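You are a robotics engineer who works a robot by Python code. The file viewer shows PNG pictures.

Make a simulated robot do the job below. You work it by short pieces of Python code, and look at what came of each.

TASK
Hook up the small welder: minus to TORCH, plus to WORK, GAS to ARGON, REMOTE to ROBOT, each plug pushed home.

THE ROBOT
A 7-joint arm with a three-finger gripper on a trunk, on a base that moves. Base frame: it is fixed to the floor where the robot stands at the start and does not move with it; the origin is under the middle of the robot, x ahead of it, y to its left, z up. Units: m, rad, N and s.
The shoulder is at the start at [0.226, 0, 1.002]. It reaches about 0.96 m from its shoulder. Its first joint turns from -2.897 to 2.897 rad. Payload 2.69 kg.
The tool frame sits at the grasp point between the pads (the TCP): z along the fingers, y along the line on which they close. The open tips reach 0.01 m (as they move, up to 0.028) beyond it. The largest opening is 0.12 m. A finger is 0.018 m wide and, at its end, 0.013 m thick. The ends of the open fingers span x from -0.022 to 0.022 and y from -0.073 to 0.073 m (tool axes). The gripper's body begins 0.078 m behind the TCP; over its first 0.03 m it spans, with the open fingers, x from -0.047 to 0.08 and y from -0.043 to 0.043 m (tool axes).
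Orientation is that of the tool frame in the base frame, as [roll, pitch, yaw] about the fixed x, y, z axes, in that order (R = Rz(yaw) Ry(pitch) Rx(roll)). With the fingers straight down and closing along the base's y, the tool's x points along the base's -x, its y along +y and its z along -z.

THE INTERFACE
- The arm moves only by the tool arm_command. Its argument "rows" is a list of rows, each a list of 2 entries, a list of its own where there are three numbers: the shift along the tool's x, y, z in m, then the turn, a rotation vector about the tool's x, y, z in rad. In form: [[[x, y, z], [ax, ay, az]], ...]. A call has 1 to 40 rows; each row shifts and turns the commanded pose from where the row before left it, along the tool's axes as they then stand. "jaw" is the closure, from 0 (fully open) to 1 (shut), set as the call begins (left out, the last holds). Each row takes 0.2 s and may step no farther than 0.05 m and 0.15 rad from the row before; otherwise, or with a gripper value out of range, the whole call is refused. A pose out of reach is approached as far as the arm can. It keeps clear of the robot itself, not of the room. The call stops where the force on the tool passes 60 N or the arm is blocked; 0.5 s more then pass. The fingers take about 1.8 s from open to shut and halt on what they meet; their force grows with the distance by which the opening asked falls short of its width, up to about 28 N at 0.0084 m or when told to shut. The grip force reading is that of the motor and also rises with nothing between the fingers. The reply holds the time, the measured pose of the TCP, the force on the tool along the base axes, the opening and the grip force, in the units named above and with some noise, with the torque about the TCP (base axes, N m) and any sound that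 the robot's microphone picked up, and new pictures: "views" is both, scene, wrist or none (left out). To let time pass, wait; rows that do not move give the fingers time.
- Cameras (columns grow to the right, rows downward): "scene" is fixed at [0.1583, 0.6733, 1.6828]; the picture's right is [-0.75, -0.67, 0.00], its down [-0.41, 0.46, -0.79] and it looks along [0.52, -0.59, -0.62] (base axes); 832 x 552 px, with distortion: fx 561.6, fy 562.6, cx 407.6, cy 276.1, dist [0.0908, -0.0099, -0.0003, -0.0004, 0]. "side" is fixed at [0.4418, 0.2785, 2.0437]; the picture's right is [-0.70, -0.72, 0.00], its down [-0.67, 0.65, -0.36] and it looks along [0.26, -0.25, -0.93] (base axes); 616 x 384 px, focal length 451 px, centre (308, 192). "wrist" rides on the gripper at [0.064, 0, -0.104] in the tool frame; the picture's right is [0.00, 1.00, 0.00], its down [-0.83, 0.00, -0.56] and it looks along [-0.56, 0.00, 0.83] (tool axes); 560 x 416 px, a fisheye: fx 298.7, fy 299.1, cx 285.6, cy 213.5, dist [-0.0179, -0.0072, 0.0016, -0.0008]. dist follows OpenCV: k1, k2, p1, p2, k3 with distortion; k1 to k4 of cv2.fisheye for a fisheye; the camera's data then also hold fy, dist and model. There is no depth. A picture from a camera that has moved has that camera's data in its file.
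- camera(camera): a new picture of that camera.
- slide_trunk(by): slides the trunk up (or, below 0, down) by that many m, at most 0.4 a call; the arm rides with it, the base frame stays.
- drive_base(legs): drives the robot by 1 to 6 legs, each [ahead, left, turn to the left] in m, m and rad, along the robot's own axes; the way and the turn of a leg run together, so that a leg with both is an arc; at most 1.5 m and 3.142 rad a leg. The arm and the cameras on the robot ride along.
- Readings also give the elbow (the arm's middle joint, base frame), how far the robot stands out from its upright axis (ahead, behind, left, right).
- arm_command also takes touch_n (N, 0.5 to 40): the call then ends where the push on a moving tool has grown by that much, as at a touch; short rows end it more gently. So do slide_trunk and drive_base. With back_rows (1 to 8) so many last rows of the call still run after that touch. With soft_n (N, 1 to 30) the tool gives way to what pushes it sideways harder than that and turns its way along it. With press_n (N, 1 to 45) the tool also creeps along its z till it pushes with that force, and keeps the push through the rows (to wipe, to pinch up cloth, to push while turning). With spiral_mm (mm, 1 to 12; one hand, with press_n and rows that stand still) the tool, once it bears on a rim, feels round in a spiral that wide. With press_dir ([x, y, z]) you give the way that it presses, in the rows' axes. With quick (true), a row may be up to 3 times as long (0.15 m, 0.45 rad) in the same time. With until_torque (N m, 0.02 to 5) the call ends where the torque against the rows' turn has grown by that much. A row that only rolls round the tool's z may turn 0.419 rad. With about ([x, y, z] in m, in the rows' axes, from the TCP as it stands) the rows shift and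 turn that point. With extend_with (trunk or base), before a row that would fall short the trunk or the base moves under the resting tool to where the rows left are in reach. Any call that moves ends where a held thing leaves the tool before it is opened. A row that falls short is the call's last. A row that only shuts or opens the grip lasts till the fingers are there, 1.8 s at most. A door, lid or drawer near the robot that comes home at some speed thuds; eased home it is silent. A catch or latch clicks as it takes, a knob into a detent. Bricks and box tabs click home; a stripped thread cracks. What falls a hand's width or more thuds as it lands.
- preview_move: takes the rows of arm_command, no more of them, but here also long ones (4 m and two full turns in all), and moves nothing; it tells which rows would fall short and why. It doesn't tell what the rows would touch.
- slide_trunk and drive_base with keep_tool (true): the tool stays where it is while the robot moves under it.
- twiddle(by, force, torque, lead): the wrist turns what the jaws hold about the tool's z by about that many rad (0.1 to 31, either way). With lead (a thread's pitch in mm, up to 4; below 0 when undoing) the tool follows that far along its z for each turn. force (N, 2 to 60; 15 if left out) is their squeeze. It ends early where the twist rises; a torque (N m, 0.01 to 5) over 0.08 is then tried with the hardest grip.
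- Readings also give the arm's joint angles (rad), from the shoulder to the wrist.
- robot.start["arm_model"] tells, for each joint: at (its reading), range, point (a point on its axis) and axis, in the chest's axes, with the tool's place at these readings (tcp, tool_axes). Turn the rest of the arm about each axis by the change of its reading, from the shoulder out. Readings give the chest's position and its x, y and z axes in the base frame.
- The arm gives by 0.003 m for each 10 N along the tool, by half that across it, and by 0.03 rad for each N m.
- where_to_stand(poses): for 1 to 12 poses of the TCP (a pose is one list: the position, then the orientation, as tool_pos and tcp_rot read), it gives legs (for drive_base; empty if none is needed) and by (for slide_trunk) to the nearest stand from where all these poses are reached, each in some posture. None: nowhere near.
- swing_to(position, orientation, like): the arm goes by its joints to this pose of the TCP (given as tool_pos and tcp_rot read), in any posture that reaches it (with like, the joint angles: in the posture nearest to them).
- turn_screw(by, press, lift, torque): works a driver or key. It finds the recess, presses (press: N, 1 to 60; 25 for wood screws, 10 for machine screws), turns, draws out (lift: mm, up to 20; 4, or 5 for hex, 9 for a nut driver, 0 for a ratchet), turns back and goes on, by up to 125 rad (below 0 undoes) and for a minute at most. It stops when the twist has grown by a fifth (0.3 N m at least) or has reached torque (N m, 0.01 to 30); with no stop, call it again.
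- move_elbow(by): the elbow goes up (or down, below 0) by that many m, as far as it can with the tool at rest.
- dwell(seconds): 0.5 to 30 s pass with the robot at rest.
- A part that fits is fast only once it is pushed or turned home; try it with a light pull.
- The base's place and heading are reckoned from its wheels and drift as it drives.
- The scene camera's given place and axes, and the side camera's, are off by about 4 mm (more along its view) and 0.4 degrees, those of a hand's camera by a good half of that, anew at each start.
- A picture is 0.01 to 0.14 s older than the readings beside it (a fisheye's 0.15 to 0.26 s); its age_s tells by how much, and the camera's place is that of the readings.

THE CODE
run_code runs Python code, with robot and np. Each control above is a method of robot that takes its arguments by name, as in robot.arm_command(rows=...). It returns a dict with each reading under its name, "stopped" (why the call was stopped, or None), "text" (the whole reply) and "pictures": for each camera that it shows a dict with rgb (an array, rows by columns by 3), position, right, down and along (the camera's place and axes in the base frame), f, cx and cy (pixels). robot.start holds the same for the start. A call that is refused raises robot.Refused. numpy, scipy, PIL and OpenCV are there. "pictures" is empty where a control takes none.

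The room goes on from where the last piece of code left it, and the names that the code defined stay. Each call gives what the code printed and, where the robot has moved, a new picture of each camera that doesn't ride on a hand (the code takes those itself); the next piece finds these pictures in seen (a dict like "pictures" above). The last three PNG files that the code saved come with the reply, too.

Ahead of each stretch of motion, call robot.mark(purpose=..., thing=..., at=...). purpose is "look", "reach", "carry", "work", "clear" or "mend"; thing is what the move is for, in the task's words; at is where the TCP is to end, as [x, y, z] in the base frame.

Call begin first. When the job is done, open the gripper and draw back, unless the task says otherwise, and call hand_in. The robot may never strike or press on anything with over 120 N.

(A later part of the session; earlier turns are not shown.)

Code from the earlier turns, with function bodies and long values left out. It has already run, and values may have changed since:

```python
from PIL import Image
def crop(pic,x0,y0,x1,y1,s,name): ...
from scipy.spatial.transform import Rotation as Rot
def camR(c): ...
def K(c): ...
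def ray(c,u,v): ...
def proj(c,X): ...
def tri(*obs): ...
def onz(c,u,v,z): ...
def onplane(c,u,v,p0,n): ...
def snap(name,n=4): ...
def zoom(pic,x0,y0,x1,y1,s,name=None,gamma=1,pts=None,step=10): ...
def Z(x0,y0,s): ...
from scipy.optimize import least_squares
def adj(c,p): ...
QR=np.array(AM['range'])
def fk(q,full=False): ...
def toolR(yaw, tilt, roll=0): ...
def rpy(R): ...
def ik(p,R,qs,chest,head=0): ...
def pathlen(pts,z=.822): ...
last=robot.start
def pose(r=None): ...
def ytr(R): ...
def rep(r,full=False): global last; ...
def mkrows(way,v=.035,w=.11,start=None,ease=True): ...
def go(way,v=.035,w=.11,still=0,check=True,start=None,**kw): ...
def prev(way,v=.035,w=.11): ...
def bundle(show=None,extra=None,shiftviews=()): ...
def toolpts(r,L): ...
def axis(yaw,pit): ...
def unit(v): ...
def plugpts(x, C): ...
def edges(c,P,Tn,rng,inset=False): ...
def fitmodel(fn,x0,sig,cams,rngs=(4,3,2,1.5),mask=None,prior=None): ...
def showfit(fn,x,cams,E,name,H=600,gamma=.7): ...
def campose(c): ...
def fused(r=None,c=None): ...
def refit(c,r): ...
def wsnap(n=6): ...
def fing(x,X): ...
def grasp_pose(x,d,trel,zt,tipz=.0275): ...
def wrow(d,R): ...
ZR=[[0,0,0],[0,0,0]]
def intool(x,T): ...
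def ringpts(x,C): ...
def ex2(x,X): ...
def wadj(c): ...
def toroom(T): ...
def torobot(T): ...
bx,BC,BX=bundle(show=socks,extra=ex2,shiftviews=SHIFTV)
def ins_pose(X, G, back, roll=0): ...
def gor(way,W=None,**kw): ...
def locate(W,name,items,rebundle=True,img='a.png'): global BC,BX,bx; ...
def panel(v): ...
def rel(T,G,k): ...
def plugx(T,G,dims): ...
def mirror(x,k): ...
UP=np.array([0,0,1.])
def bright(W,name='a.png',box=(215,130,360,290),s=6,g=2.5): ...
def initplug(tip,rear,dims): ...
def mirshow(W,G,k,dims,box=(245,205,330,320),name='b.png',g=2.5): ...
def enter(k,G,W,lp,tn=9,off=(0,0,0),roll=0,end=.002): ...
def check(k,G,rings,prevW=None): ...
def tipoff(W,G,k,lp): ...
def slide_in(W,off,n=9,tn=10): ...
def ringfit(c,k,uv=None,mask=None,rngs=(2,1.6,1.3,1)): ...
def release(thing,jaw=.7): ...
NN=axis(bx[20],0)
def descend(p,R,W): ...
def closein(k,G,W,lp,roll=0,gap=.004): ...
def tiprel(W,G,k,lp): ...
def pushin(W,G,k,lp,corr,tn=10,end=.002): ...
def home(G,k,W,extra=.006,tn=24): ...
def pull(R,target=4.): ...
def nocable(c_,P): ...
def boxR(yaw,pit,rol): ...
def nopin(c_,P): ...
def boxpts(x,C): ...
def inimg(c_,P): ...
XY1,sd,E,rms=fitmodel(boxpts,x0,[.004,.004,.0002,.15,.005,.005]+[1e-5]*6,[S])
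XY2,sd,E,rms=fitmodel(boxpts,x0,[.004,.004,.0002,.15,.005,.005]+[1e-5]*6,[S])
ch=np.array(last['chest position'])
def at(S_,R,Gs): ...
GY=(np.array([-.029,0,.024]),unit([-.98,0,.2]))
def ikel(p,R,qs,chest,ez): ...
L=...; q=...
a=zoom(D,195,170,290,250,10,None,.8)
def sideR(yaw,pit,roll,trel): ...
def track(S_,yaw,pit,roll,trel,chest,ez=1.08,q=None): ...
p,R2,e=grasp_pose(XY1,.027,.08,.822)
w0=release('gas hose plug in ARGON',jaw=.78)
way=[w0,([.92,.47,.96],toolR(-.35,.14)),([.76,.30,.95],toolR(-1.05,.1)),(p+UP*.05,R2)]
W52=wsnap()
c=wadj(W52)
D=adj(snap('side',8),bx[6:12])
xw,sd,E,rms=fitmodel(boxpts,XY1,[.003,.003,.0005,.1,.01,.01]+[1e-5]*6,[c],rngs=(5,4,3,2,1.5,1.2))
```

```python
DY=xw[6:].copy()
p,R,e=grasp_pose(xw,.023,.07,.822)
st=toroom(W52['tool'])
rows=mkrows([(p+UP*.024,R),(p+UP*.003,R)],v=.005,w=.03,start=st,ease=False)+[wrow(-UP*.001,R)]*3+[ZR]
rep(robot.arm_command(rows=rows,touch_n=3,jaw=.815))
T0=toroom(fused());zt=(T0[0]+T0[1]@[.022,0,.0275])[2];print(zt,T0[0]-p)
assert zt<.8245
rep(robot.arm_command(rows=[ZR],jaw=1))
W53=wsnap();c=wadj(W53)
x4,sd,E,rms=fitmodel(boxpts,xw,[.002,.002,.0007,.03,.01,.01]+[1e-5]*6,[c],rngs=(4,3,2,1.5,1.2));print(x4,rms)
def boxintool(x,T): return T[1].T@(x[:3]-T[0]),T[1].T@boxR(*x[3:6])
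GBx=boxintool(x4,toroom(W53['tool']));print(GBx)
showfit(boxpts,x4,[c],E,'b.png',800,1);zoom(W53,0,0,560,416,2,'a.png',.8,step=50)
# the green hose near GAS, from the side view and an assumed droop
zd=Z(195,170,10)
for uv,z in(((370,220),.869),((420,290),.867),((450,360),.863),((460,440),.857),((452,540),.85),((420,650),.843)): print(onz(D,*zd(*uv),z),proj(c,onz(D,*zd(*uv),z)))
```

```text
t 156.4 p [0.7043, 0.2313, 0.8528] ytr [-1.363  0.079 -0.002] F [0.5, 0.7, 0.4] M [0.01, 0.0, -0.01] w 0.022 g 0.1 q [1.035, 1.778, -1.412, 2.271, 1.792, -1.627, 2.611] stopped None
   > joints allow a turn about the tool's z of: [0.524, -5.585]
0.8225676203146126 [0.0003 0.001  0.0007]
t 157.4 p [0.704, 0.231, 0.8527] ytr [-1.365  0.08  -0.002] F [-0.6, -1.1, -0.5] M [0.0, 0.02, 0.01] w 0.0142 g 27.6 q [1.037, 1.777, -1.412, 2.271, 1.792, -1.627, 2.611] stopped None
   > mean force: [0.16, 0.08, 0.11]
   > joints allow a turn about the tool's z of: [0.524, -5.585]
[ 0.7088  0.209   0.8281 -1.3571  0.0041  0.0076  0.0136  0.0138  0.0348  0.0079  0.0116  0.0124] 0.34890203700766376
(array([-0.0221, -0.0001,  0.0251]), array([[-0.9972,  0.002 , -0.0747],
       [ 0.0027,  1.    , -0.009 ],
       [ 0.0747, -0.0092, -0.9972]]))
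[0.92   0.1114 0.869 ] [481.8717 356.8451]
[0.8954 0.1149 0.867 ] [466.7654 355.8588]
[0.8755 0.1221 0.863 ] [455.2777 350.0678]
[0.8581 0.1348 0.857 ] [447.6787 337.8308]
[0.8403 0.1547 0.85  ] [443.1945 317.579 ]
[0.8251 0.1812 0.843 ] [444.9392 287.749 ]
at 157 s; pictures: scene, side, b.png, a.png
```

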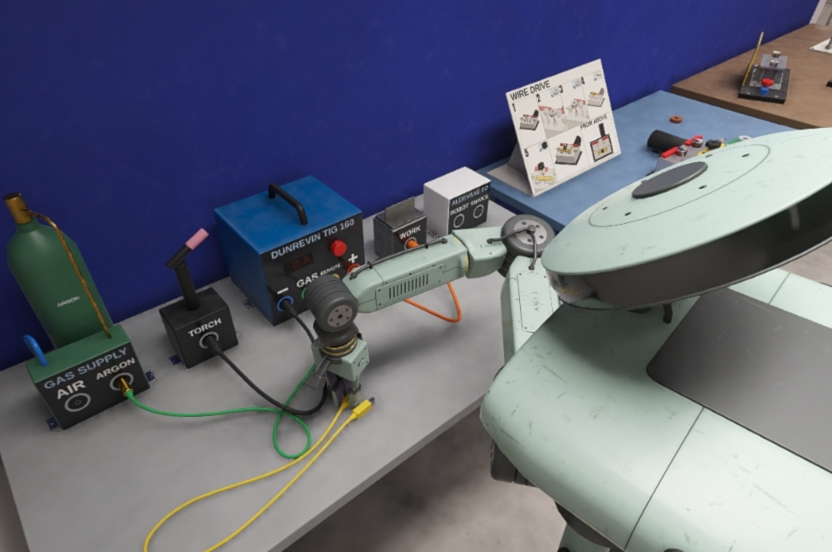

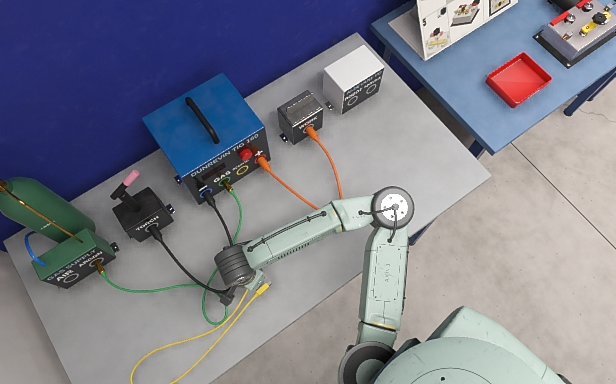

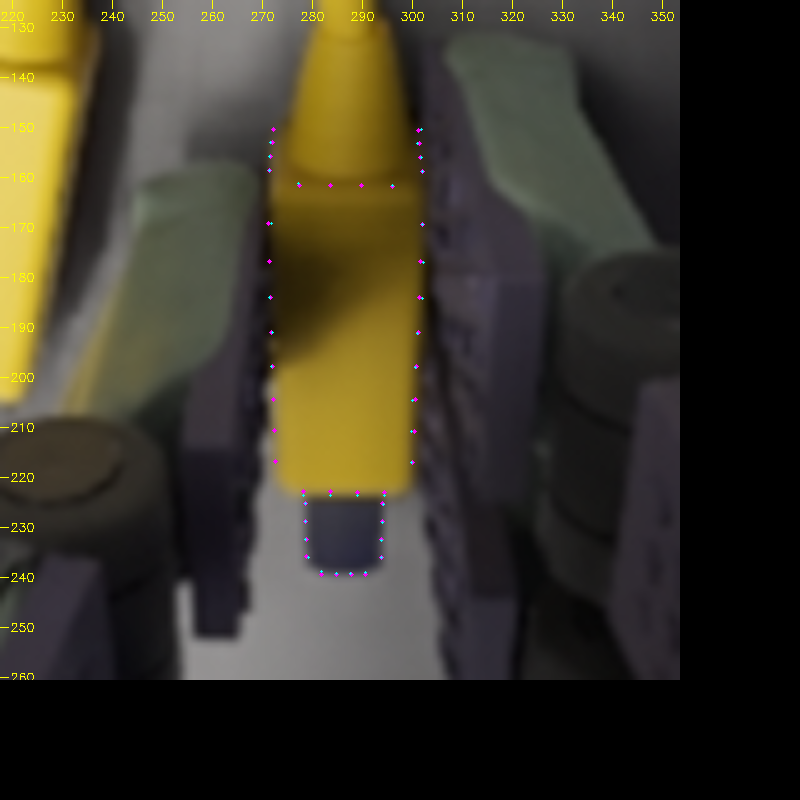

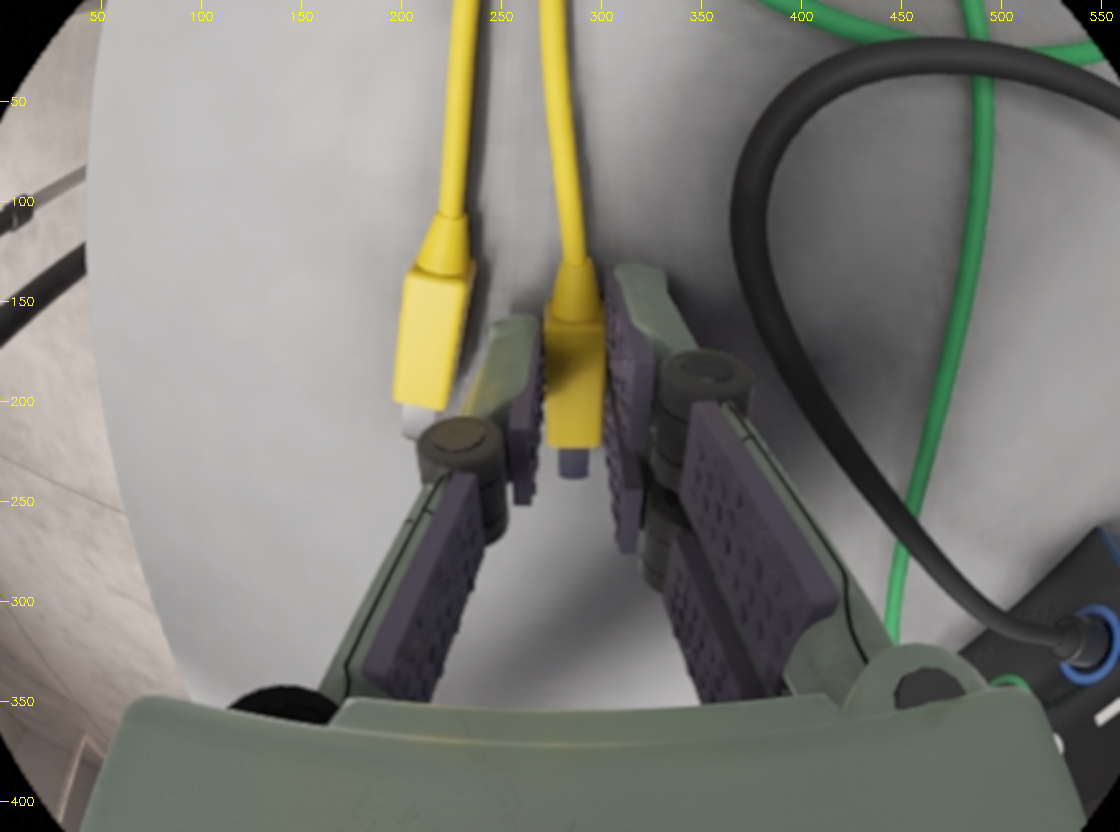

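```python
import inspect
S=snap('scene',6);D=snap('side',6);W=wsnap()
Sa=adj(S,bx[:6]);Da=adj(D,bx[6:12])
print(proj(Sa,np.array([[0.95,0.047,.87],[0.7,0.23,.83],[0.888,-.343,.87]])),proj(Da,np.array([[0.95,0.047,.87],[0.7,0.23,.83],[0.888,-.343,.87]])))
Image.fromarray(S['rgb']).resize((1248,828),Image.BICUBIC).save('a.png')
Image.fromarray(D['rgb']).resize((1232,768),Image.BICUBIC).save('b.png')
Image.fromarray(W['rgb']).resize((1120,832),Image.BICUBIC).save('c.png')
print(last['text'])
```

```text
[[331.4634 280.8742]
 [350.2135 399.077 ]
 [458.5524 220.3049]] [[241.7233 169.6389]
 [254.3714 280.5555]
 [352.2612 100.2146]]
time_s: 157.4
tool_pos: [0.704, 0.231, 0.8527]
tcp_rot: [-3.14, 0.08, 1.777]
ft_force: [-0.6, -1.1, -0.5]
mean force: [0.16, 0.08, 0.11]
moment: [0.0, 0.02, 0.01]
gripper_width: 0.0142
grasp_force: 27.6
joint angles: [1.037, 1.777, -1.412, 2.271, 1.792, -1.627, 2.611]
elbow: [0.5558, -0.0822, 1.08]
joints allow a turn about the tool's z of: [0.524, -5.585]
trunk travel left (down, up): [-0.579, 0.034]
robot x, y, heading: [0.1215, 0.202, -0.001]
stands out: [0.63, 0.306, 0.306, 0.351]
chest position: [0.2451, 0.2028, 1.0019]
chest axes: [[1.0, -0.0014, 0.0], [0.0014, 1.0, 0.0], [0.0, 0.0, 1.0]]
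at 157 s; pictures: a.png, b.png, c.png
```

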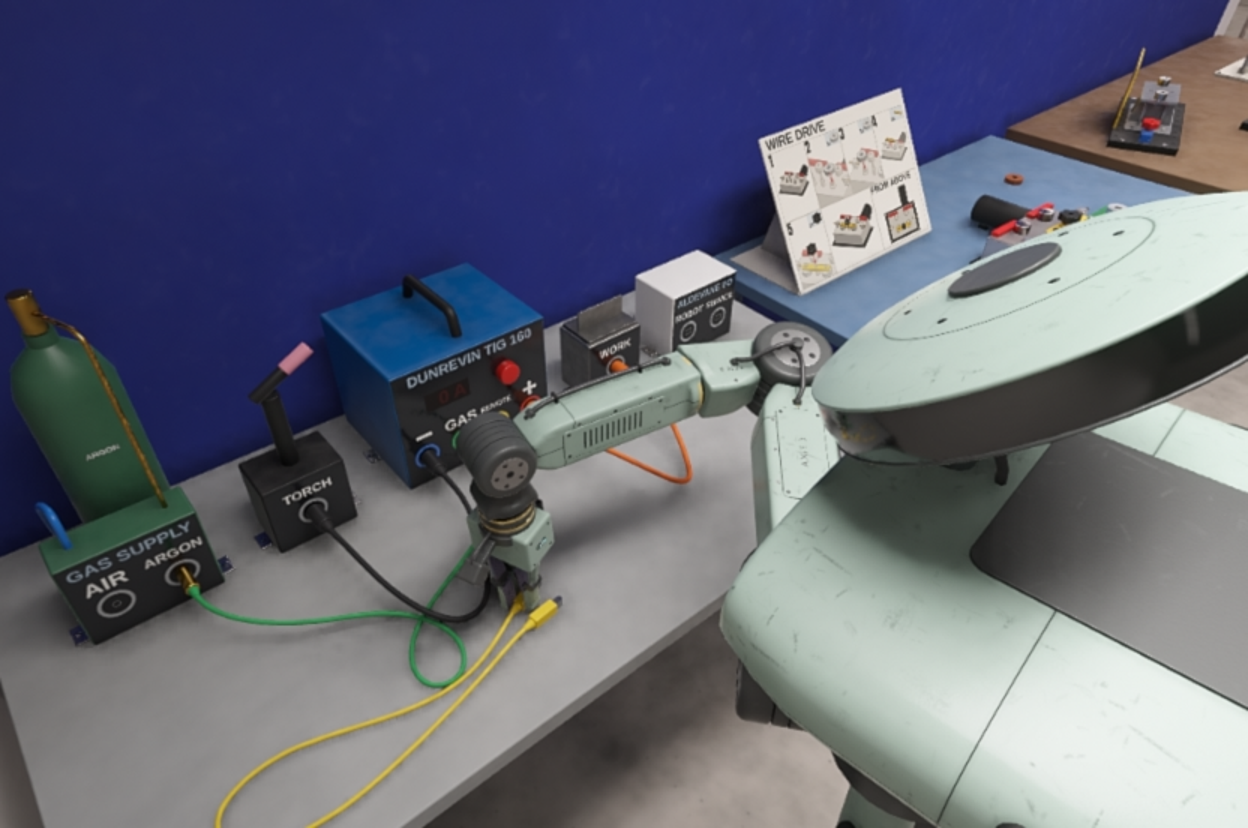

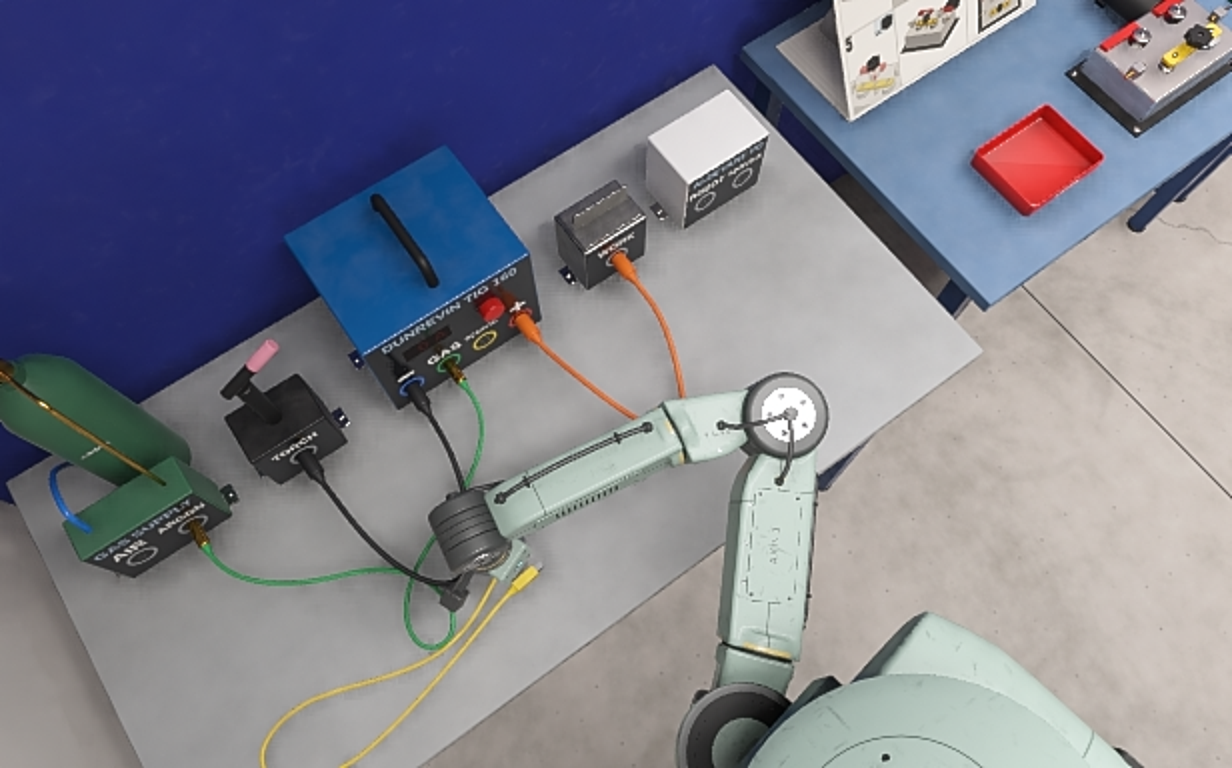

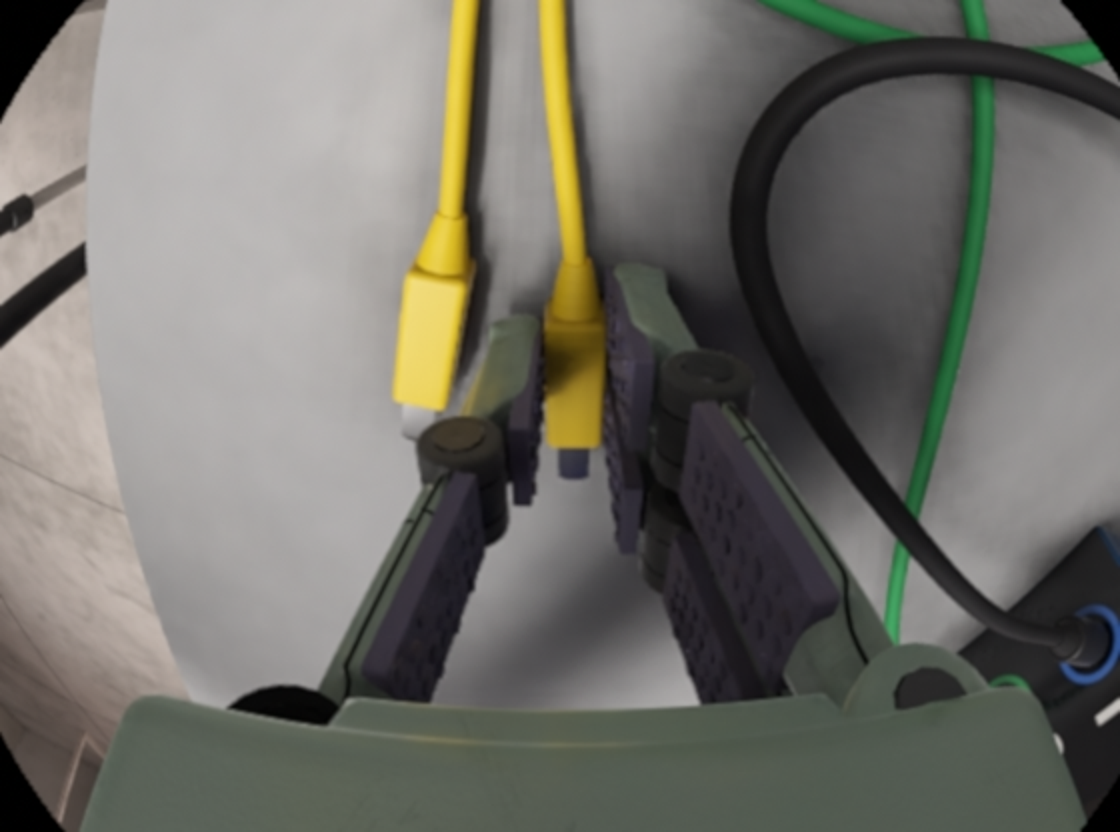

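```python
Gs=GBx[0];T0=toroom(fused());print(T0[0],GBx)
R1=toolR(-1.33,0.04)
Ph=at([0.883,0.042,0.905],R1,Gs)
way=[(T0[0]+[0.002,-0.008,0.06],T0[1]),(np.array([0.765,0.155,0.955]),toolR(-1.35,0.06)),(np.array([0.85,0.085,0.95]),R1),Ph]
print(Ph[0]);prev([torobot(t) for t in way],v=.025)
ch=np.array(last['chest position']);q=np.array(last['joint angles'])
for t in way:
    q,er,el=ikel(*torobot(t),q,ch,1.08);print(np.round(q,2),er,el)
for r in (.5,1.,1.25,1.45):
    for yw in(-1.35,-1.15,-1.0):
        print(r,yw,track([0.885,0.05,0.872],yw,-.1,r,.2,ch))
st=robot.start['pictures']
Image.fromarray(st['side']['rgb']).resize((1232,768),Image.BICUBIC).save('a.png')
```

```text
[0.7041 0.2328 0.8516] (array([-0.0221, -0.0001,  0.0251]), array([[-0.9972,  0.002 , -0.0747],
       [ 0.0027,  1.    , -0.009 ],
       [ 0.0747, -0.0092, -0.9972]]))
[0.8776 0.0644 0.9292]
14 every row is in reach
[ 1.03  1.76 -1.23  2.21  1.88 -1.79  2.59] 5.073274383083367e-07 [ 0.5538 -0.0821  1.08  ]
[ 1.09  1.75 -1.18  1.97  1.85 -1.89  2.3 ] 8.195465835492166e-07 [ 0.5358 -0.0944  1.08  ]
[ 1.05  1.76 -1.28  1.63  1.75 -1.86  1.96] 1.1787051575671891e-06 [ 0.5492 -0.0854  1.08  ]
[ 1.03  1.77 -1.36  1.53  1.72 -1.8   1.87] 3.8144339881851043e-07 [ 0.5565 -0.0801  1.08  ]
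0.5 -1.35 (array([ 1.33,  1.78, -1.45,  2.03,  1.46, -1.22,  2.2 ]), np.float64(0.0), array([ 0.464, -0.13 ,  1.08 ]), array([0.758, 0.08 , 1.093]))
0.5 -1.15 (array([ 1.38,  1.78, -1.46,  2.01,  1.57, -1.14,  1.93]), np.float64(0.0), array([ 0.447, -0.135,  1.08 ]), array([0.755, 0.054, 1.093]))
0.5 -1.0 (array([ 1.4 ,  1.78, -1.46,  1.98,  1.67, -1.1 ,  1.7 ]), np.float64(0.0), array([ 0.438, -0.138,  1.08 ]), array([0.756, 0.035, 1.093]))
1.0 -1.35 (array([ 1.55,  1.8 , -1.64,  2.32,  0.76, -0.75,  2.77]), np.float64(0.0), array([ 0.388, -0.148,  1.08 ]), array([0.67 , 0.069, 1.011]))
1.0 -1.15 (array([ 1.62,  1.8 , -1.65,  2.26,  1.02, -0.5 ,  2.38]), np.float64(0.0), array([ 0.362, -0.15 ,  1.08 ]), array([0.671, 0.026, 1.011]))
1.0 -1.0 (array([ 1.65,  1.8 , -1.66,  2.19,  1.44, -0.39,  1.87]), np.float64(0.0), array([ 0.352, -0.15 ,  1.08 ]), array([ 0.677, -0.006,  1.011]))
1.25 -1.35 (array([ 1.62,  1.56, -1.72,  2.39,  0.28, -0.76,  2.95]), np.float64(0.002), array([ 0.364, -0.158,  0.994]), array([0.643, 0.069, 0.956]))
1.25 -1.15 (array([ 1.68,  1.69, -1.77,  2.32,  0.29, -0.38,  2.95]), np.float64(0.001), array([ 0.34 , -0.157,  1.039]), array([0.645, 0.02 , 0.956]))
1.25 -1.0 (array([ 1.7 ,  1.77, -1.81,  2.23,  0.28, -0.12,  2.95]), np.float64(0.0), array([ 0.335, -0.153,  1.064]), array([ 0.652, -0.015,  0.956]))
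1.45 -1.35 (array([ 1.68,  1.29, -1.77,  2.39, -0.04, -0.72,  2.95]), np.float64(0.003), array([ 0.34 , -0.143,  0.897]), array([0.632, 0.071, 0.909]))
1.45 -1.15 (array([ 1.75,  1.4 , -1.79,  2.32,  0.02, -0.37,  2.95]), np.float64(0.003), array([ 0.314, -0.151,  0.932]), array([0.633, 0.02 , 0.909]))
1.45 -1.0 (array([ 1.77,  1.47, -1.79,  2.23,  0.06, -0.11,  2.95]), np.float64(0.002), array([ 0.308, -0.154,  0.956]), array([ 0.64 , -0.017,  0.909]))
at 157 s; pictures: scene, side, a.png
```

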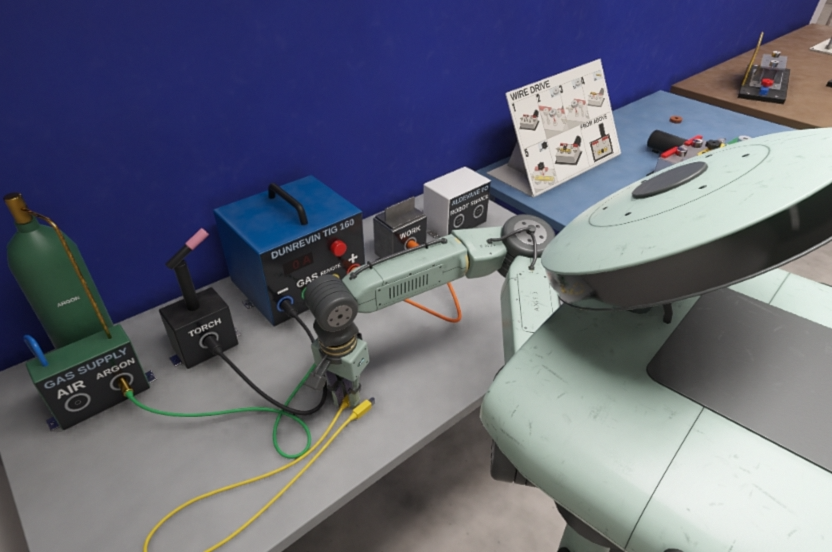

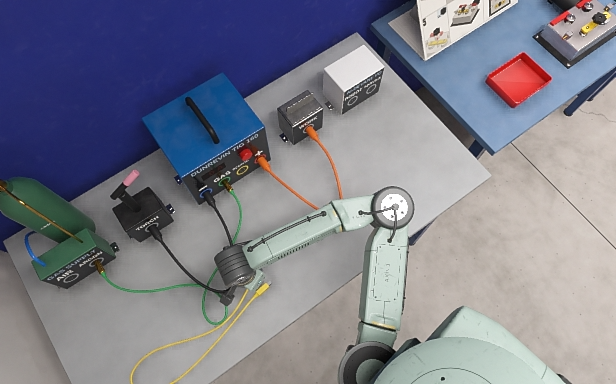

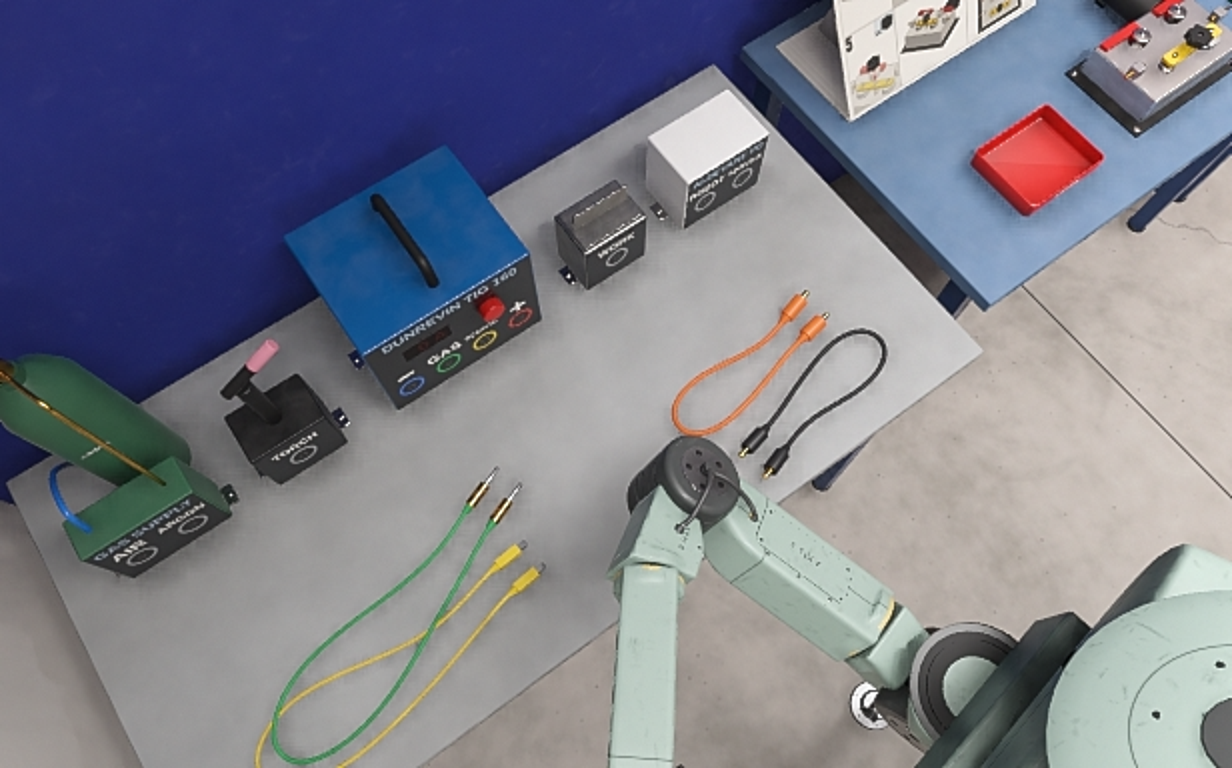

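```python
robot.mark(purpose='carry',thing='REMOTE plug of the yellow lead',at=[0.878,0.072,0.895])
R1=toolR(-1.30,0.04)
Ph=at([0.880,0.045,0.905],R1,Gs)
way=[(T0[0]+[0.002,-0.008,0.06],T0[1]),(np.array([0.765,0.155,0.955]),toolR(-1.34,0.06)),(np.array([0.848,0.088,0.95]),R1),Ph]
gor(way,v=.025,still=2)
def views(n=4,names=('a.png','b.png','c.png'),sc=(200,200,520,480,3),sd=(130,90,400,384,3)):
    global S,D,W,Sa,Da
    S=snap('scene',n);D=snap('side',n);W=wsnap(n)
    Sa=adj(S,bx[:6]);Da=adj(D,bx[6:12])
    if names[0]: zoom(S,*sc,names[0],step=20)
    if names[1]: zoom(D,*sd,names[1],step=20)
    if names[2]: zoom(W,0,0,560,416,2,names[2],gamma=.8,step=20)
views()
```

```text
t 160.7 p [0.874, 0.0622, 0.9281] ytr [-1.308  0.038  0.003] F [-0.3, 1.1, 0.0] M [0.04, 0.0, -0.01] w 0.0142 g 27.9 q [1.045, 1.81, -1.4, 1.546, 1.772, -1.751, 1.845] stopped None
   > mean force: [0.76, -0.21, -0.45]
   > joints allow a turn about the tool's z of: [1.222, -4.712]
at 161 s; pictures: scene, side, a.png, b.png, c.png
```

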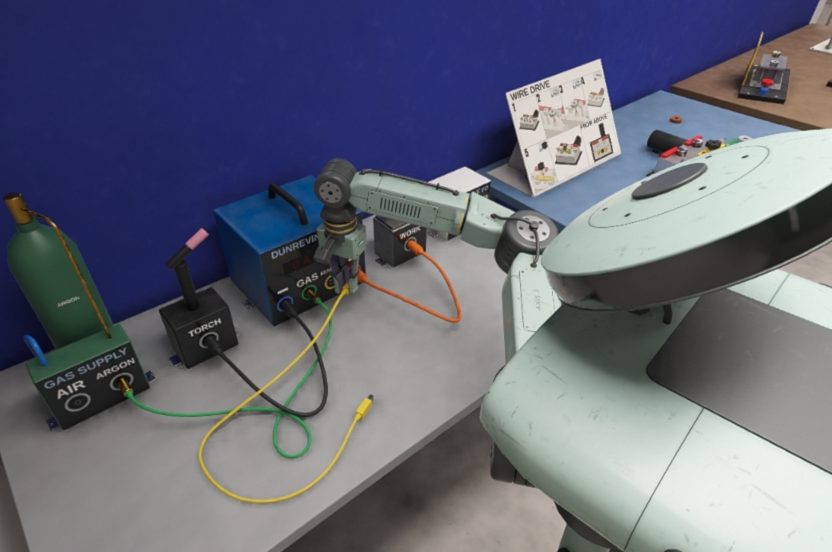

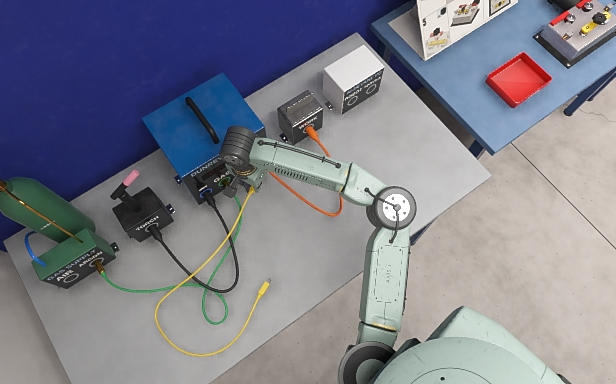

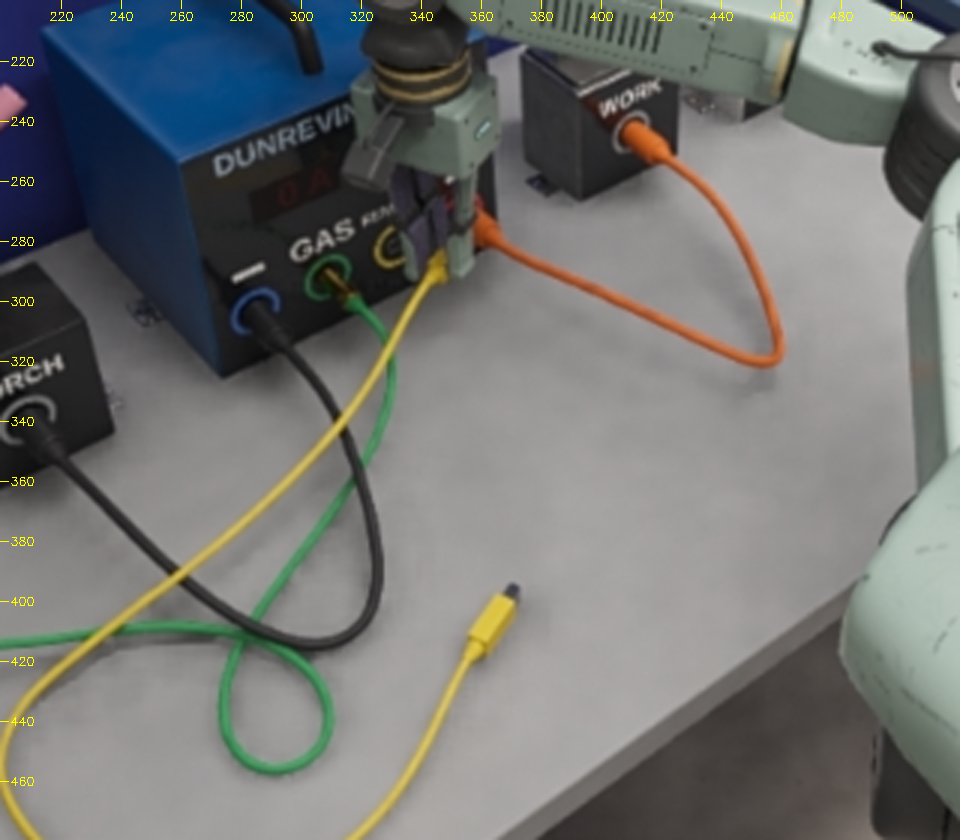

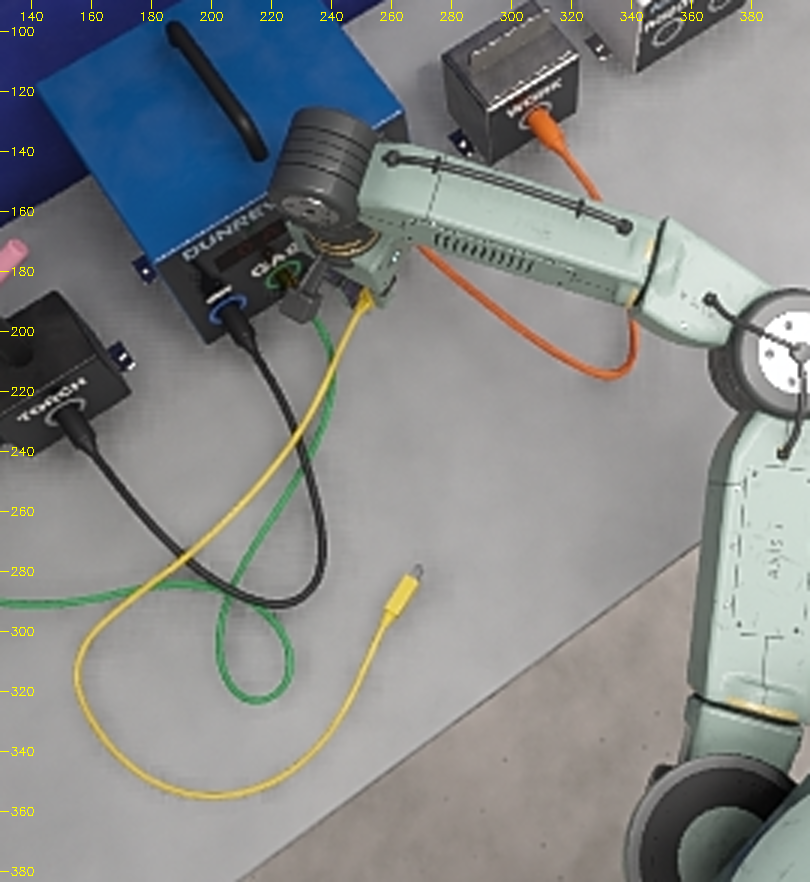

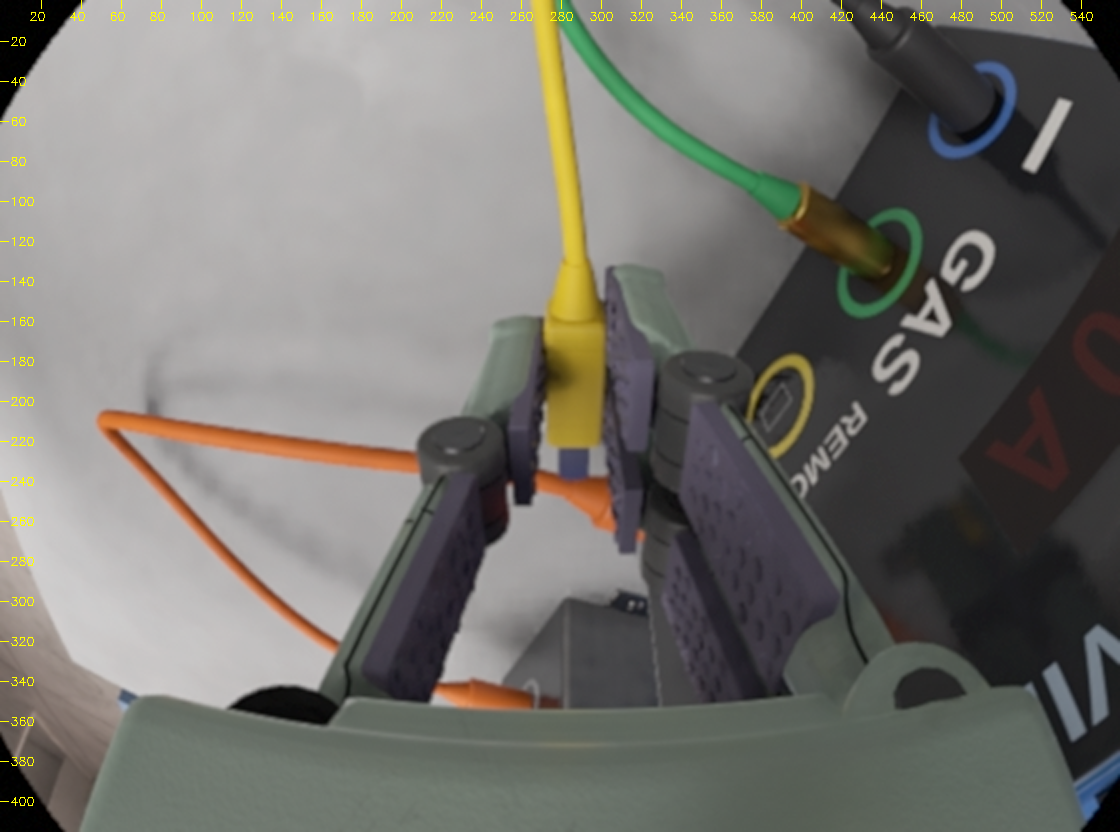

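```python
from scipy import ndimage as ndi
def ymask(c,col='y'):
    a=c['rgb'].astype(float);r,g,b=a[...,0],a[...,1],a[...,2]
    if col=='y': return np.clip((np.minimum(r,g*1.15)-b)/60,0,2)*(g>.72*r)*(g<1.05*r)
    if col=='g': return np.clip((g-r)/40,0,2)*(g>b)
    if col=='o': return np.clip((r-g)/50,0,2)
def samp(m,uv): return ndi.map_coordinates(m,[uv[:,1],uv[:,0]],order=1)
def scan(cams,ys,col='y',xr=(.55,.95),zr=(.82,.93)):
    ms=[ndi.gaussian_filter(ymask(c,col),.8) for c in cams]
    X,Zz=np.meshgrid(np.arange(*xr,.0005),np.arange(*zr,.0005));out=[]
    for y in ys:
        P=np.c_[X.ravel(),np.full(X.size,y),Zz.ravel()]
        s=np.prod([samp(m,proj(c,P)) for m,c in zip(ms,cams)],0);i=s.argmax();out.append(np.r_[P[i],s[i]])
    return np.array(out)
print(scan([Sa,Da],np.arange(.10,.56,.025),xr=(.74,.92)))
Wc=wadj(W)
print(scan([Sa,Da,Wc],np.arange(.10,.17,.015),xr=(.8,.92)))
print(scan([Sa,Da,Wc],np.arange(.113,.17,.006),'g',xr=(.8,.92)))
print(scan([Sa,Da,Wc],np.arange(-.03,0,.005),'o',xr=(.7,.88)))
zoom(W,360,165,420,235,12,'a.png',gamma=.6)
```

```text
[[0.86   0.1    0.911  2.1202]
 [0.848  0.125  0.911  1.865 ]
 [0.8435 0.15   0.8935 2.2358]
 [0.8305 0.175  0.895  2.0406]
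 [0.829  0.2    0.8805 2.5348]
 [0.82   0.225  0.8835 2.2032]
 [0.8185 0.25   0.8765 1.9485]
 [0.8165 0.275  0.8735 2.0036]
 [0.818  0.3    0.8655 1.8555]
 [0.819  0.325  0.8615 1.8684]
 [0.8205 0.35   0.858  2.4018]
 [0.826  0.375  0.851  2.0206]
 [0.829  0.4    0.8445 2.2322]
 [0.8325 0.425  0.838  2.1753]
 [0.8315 0.45   0.831  2.1147]
 [0.813  0.475  0.8305 2.2512]
 [0.743  0.5    0.881  0.0624]
 [0.92   0.525  0.907  0.0028]
 [0.92   0.55   0.9005 0.0035]]
[[0.864  0.1    0.903  3.9659]
 [0.857  0.115  0.9025 4.1139]
 [0.85   0.13   0.9005 3.9214]
 [0.853  0.145  0.88   0.0754]
 [0.8845 0.16   0.82   0.0023]]
[[0.9005 0.113  0.864  2.2387]
 [0.8875 0.119  0.872  2.5948]
 [0.8735 0.125  0.8775 1.428 ]
 [0.864  0.131  0.8875 0.5658]
 [0.8585 0.137  0.835  1.2672]
 [0.8515 0.143  0.846  2.0081]
 [0.8495 0.149  0.8305 1.4353]
 [0.8    0.155  0.82   0.    ]
 [0.8    0.161  0.82   0.    ]
 [0.8    0.167  0.82   0.    ]]
[[ 0.7    -0.03    0.8655  3.8166]
 [ 0.7135 -0.025   0.8695  4.0476]
 [ 0.7255 -0.02    0.874   3.8786]
 [ 0.744  -0.015   0.8775  3.852 ]
 [ 0.771  -0.01    0.8795  3.8694]
 [ 0.834  -0.005   0.8755  3.3205]]
at 161 s; pictures: a.png
```

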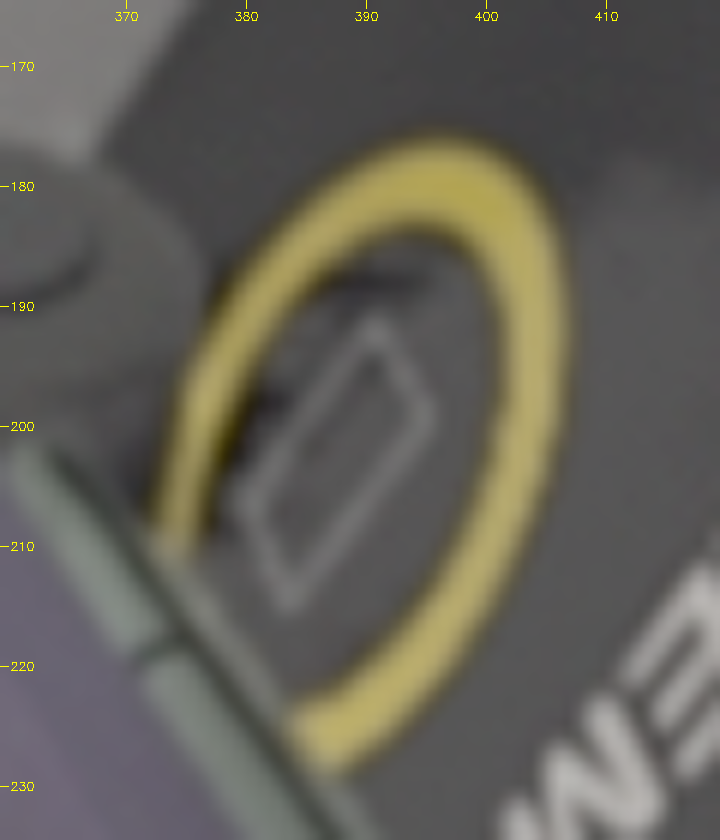

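```python
c=np.array([onplane(Wc,uv,BX['remote'],NN) for uv in [(390.5,191),(395.5,199),(383.5,215),(379.5,206.5)]]) if True else None
print([np.round(panel(p-BX['remote']),4) for p in c])
def scanx(cams,xs,col='o',yr=(-.06,.03),zr=(.84,.90)):
    ms=[ndi.gaussian_filter(ymask(c,col),2.5 if c.get('model')=='fisheye' else .8) for c in cams]
    Y,Zz=np.meshgrid(np.arange(*yr,.0005),np.arange(*zr,.0005));out=[]
    for x in xs:
        P=np.c_[np.full(Y.size,x),Y.ravel(),Zz.ravel()]
        s=np.prod([samp(m,proj(c,P)) for m,c in zip(ms,cams)],0);i=s.argmax();out.append(np.r_[P[i],s[i]])
    return np.array(out)
OL=scanx([Sa,Da,Wc],np.arange(.68,.88,.015));print(OL)
print(QR)
for x in(.83,.85,.865):
  for yw,tr in((-1.3,.35),(-1.3,.45),(-1.2,.5),(-1.45,.3)):
    for r in(1.35,1.5):
        print(x,yw,tr,r,track([x,-.011,0.885],yw,.1,r,tr,ch))
```

```text
Traceback (most recent call last):
  File "code80", line 2, in <module>
    c=np.array([onplane(Wc,uv,BX['remote'],NN) for uv in [(390.5,191),(395.5,199),(383.5,215),(379.5,206.5)]]) if True else None
                ~~~~~~~^^^^^^^^^^^^^^^^^^^^^^^
TypeError: onplane() missing 1 required positional argument: 'n'
at 161 s; pictures: none, as the robot has not moved
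```

```python
c=np.array([onplane(Wc,*uv,BX['remote'],NN) for uv in [(390.5,191),(395.5,199),(383.5,215),(379.5,206.5)]])
print([np.round(panel(p-BX['remote']),4) for p in c])
def scanx(cams,xs,col='o',yr=(-.06,.03),zr=(.84,.90)):
    ms=[ndi.gaussian_filter(ymask(c,col),2.5 if c.get('model')=='fisheye' else .8) for c in cams]
    Y,Zz=np.meshgrid(np.arange(*yr,.0005),np.arange(*zr,.0005));out=[]
    for x in xs:
        P=np.c_[np.full(Y.size,x),Y.ravel(),Zz.ravel()]
        s=np.prod([samp(m,proj(c,P)) for m,c in zip(ms,cams)],0);i=s.argmax();out.append(np.r_[P[i],s[i]])
    return np.array(out)
OL=scanx([Sa,Da,Wc],np.arange(.68,.88,.015));print(OL)
print(QR)
for x in(.83,.85,.865):
  for yw,tr in((-1.3,.35),(-1.3,.45),(-1.2,.5),(-1.45,.3)):
    for r in(1.35,1.5):
        print(x,yw,tr,r,track([x,-.011,0.885],yw,.1,r,tr,ch))
```

```text
[array([-0.    ,  0.0068, -0.0043]), array([0.    , 0.0073, 0.0061]), array([-0.    , -0.0069,  0.006 ]), array([ 0.    , -0.0071, -0.0041])]
[[ 0.68   -0.047   0.852   3.9523]
 [ 0.695  -0.0325  0.864   3.617 ]
 [ 0.71   -0.0235  0.8725  3.5427]
 [ 0.725  -0.019   0.875   3.5445]
 [ 0.74   -0.017   0.876   3.4455]
 [ 0.755  -0.0135  0.878   3.3789]
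 [ 0.77   -0.0125  0.877   3.4994]
 [ 0.785  -0.0115  0.876   3.4562]
 [ 0.8    -0.011   0.8735  3.2341]
 [ 0.815  -0.008   0.8755  3.3102]
 [ 0.83   -0.0085  0.8725  3.2545]
 [ 0.845  -0.0075  0.8705  0.0462]
 [ 0.86   -0.006   0.875   0.0761]
 [ 0.875  -0.0045  0.873   0.1305]]
[[-2.8623  2.8623]
 [-1.1519  2.1642]
 [-2.5656  2.5656]
 [ 0.0349  2.5656]
 [-2.8623  2.8623]
 [-2.0071  2.0071]
 [-3.002   3.002 ]]
0.83 -1.3 0.35 1.35 (array([ 1.84,  1.51, -1.83,  2.49, -0.11, -0.77,  2.95]), np.float64(0.002), array([ 0.282, -0.152,  0.972]), array([0.582, 0.044, 0.924]))
0.83 -1.3 0.35 1.5 (array([ 1.92,  1.31, -1.88,  2.46, -0.33, -0.67,  2.95]), np.float64(0.003), array([ 0.26 , -0.133,  0.897]), array([0.578, 0.039, 0.89 ]))
0.83 -1.3 0.45 1.35 (array([ 1.78,  1.48, -1.85,  2.51, -0.15, -0.96,  2.95]), np.float64(0.002), array([ 0.306, -0.154,  0.96 ]), array([0.588, 0.068, 0.919]))
0.83 -1.3 0.45 1.5 (array([ 1.85,  1.28, -1.9 ,  2.48, -0.37, -0.86,  2.95]), np.float64(0.003), array([ 0.282, -0.135,  0.888]), array([0.585, 0.064, 0.887]))
0.83 -1.2 0.5 1.35 (array([ 1.81,  1.49, -1.86,  2.5 , -0.17, -0.86,  2.95]), np.float64(0.002), array([ 0.292, -0.153,  0.961]), array([0.584, 0.056, 0.916]))
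0.83 -1.2 0.5 1.5 (array([ 1.89,  1.28, -1.9 ,  2.47, -0.37, -0.75,  2.95]), np.float64(0.003), array([ 0.269, -0.132,  0.887]), array([0.581, 0.051, 0.885]))
0.83 -1.45 0.3 1.35 (array([ 1.77,  1.49, -1.82,  2.52, -0.09, -0.96,  2.95]), np.float64(0.003), array([ 0.307, -0.155,  0.964]), array([0.589, 0.068, 0.926]))
0.83 -1.45 0.3 1.5 (array([ 1.85,  1.3 , -1.89,  2.49, -0.34, -0.87,  2.95]), np.float64(0.003), array([ 0.284, -0.137,  0.895]), array([0.585, 0.064, 0.891]))
0.85 -1.3 0.35 1.35 (array([ 1.78,  1.51, -1.82,  2.45, -0.1 , -0.78,  2.95]), np.float64(0.002), array([ 0.304, -0.155,  0.971]), array([0.602, 0.044, 0.924]))
0.85 -1.3 0.35 1.5 (array([ 1.85,  1.3 , -1.86,  2.42, -0.31, -0.69,  2.95]), np.float64(0.003), array([ 0.282, -0.137,  0.896]), array([0.598, 0.039, 0.89 ]))
0.85 -1.3 0.45 1.35 (array([ 1.72,  1.48, -1.83,  2.46, -0.13, -0.97,  2.95]), np.float64(0.002), array([ 0.327, -0.156,  0.959]), array([0.608, 0.068, 0.919]))
0.85 -1.3 0.45 1.5 (array([ 1.79,  1.28, -1.87,  2.43, -0.35, -0.87,  2.95]), np.float64(0.003), array([ 0.304, -0.138,  0.887]), array([0.605, 0.064, 0.887]))
0.85 -1.2 0.5 1.35 (array([ 1.75,  1.48, -1.84,  2.45, -0.16, -0.87,  2.95]), np.float64(0.002), array([ 0.313, -0.155,  0.96 ]), array([0.604, 0.056, 0.916]))
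0.85 -1.2 0.5 1.5 (array([ 1.83,  1.27, -1.87,  2.42, -0.36, -0.77,  2.95]), np.float64(0.003), array([ 0.291, -0.136,  0.887]), array([0.601, 0.051, 0.885]))
0.85 -1.45 0.3 1.35 (array([ 1.71,  1.49, -1.81,  2.46, -0.07, -0.97,  2.95]), np.float64(0.002), array([ 0.328, -0.156,  0.963]), array([0.609, 0.068, 0.926]))
0.85 -1.45 0.3 1.5 (array([ 1.78,  1.29, -1.86,  2.44, -0.32, -0.88,  2.95]), np.float64(0.003), array([ 0.306, -0.14 ,  0.894]), array([0.605, 0.064, 0.891]))
0.865 -1.3 0.35 1.35 (array([ 1.74,  1.51, -1.81,  2.41, -0.08, -0.79,  2.95]), np.float64(0.002), array([ 0.319, -0.157,  0.97 ]), array([0.617, 0.044, 0.924]))
0.865 -1.3 0.35 1.5 (array([ 1.8 ,  1.3 , -1.84,  2.38, -0.3 , -0.7 ,  2.95]), np.float64(0.003), array([ 0.299, -0.14 ,  0.896]), array([0.613, 0.039, 0.89 ]))
0.865 -1.3 0.45 1.35 (array([ 1.67,  1.47, -1.82,  2.42, -0.12, -0.97,  2.95]), np.float64(0.002), array([ 0.342, -0.156,  0.958]), array([0.623, 0.068, 0.919]))
0.865 -1.3 0.45 1.5 (array([ 1.74,  1.27, -1.85,  2.4 , -0.34, -0.87,  2.95]), np.float64(0.003), array([ 0.32 , -0.139,  0.887]), array([0.62 , 0.064, 0.887]))
0.865 -1.2 0.5 1.35 (array([ 1.71,  1.48, -1.82,  2.41, -0.14, -0.88,  2.95]), np.float64(0.002), array([ 0.329, -0.156,  0.96 ]), array([0.619, 0.056, 0.916]))
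0.865 -1.2 0.5 1.5 (array([ 1.78,  1.27, -1.85,  2.39, -0.35, -0.78,  2.95]), np.float64(0.003), array([ 0.307, -0.138,  0.886]), array([0.616, 0.051, 0.885]))
0.865 -1.45 0.3 1.35 (array([ 1.67,  1.48, -1.79,  2.42, -0.06, -0.97,  2.95]), np.float64(0.002), array([ 0.343, -0.157,  0.963]), array([0.624, 0.068, 0.926]))
0.865 -1.45 0.3 1.5 (array([ 1.74,  1.29, -1.84,  2.4 , -0.31, -0.88,  2.95]), np.float64(0.003), array([ 0.322, -0.141,  0.893]), array([0.62 , 0.064, 0.891]))
at 161 s; pictures: none, as the robot has not moved
```

```python
R2=toolR(-1.33,0.12)
Pb=at([0.848,-0.0135,0.8835],R2,Gs)
robot.mark(purpose='carry',thing='REMOTE plug of the yellow lead',at=torobot(Pb)[0].tolist())
gor([at([0.853,-0.005,0.897],R2,Gs),Pb],W,v=.015,still=2)
views()
Wc=wadj(W);T=toroom(W['tool']);print('shoulder',T[0]+T[1]@Gs)
print(scanx([Sa,Da,Wc],np.arange(.68,.88,.02)))
print(scan([Sa,Da,Wc],np.arange(.045,.09,.01),xr=(.78,.9)))
print(scan([Sa,Da],np.arange(.10,.4,.025),xr=(.74,.92)))
```

```text
t 162.5 p [0.8401, 0.0079, 0.908] ytr [-1.328  0.12  -0.007] F [-0.1, 0.1, 0.3] M [-0.01, 0.0, 0.01] w 0.0142 g 28.1 q [1.189, 1.801, -1.422, 1.67, 1.702, -1.728, 1.824] stopped None
   > mean force: [0.3, -0.26, -0.61]
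   > joints allow a turn about the tool's z of: [1.222, -4.712]
shoulder [ 0.8476 -0.0133  0.8858]
[[ 0.68   -0.0445  0.854   4.0482]
 [ 0.7    -0.0295  0.866   3.8062]
 [ 0.72   -0.021   0.8735  3.9201]
 [ 0.74   -0.016   0.8765  3.8075]
 [ 0.76   -0.0145  0.8745  3.7777]
 [ 0.78   -0.011   0.8765  3.8412]
 [ 0.8    -0.0105  0.874   3.5975]
 [ 0.82   -0.009   0.872   2.0549]
 [ 0.84    0.021   0.8805  0.152 ]
 [ 0.86    0.019   0.84    0.0026]]
[[0.8315 0.045  0.88   3.9876]
 [0.8275 0.055  0.8805 4.0937]
 [0.8235 0.065  0.8805 3.744 ]
 [0.8205 0.075  0.878  3.6715]
 [0.8185 0.085  0.8745 3.717 ]]
[[0.8145 0.1    0.871  1.777 ]
 [0.811  0.125  0.865  1.6174]
 [0.8075 0.15   0.8655 1.8068]
 [0.807  0.175  0.865  1.6942]
 [0.8085 0.2    0.8635 2.2256]
 [0.813  0.225  0.8605 2.0472]
 [0.814  0.25   0.863  1.9477]
 [0.8185 0.275  0.8635 1.732 ]
 [0.8225 0.3    0.865  1.73  ]
 [0.829  0.325  0.865  1.825 ]
 [0.8335 0.35   0.864  2.1708]
 [0.8395 0.375  0.86   2.0631]
 [0.8465 0.4    0.847  2.1427]]
at 163 s; pictures: scene, side, a.png, b.png, c.png
```

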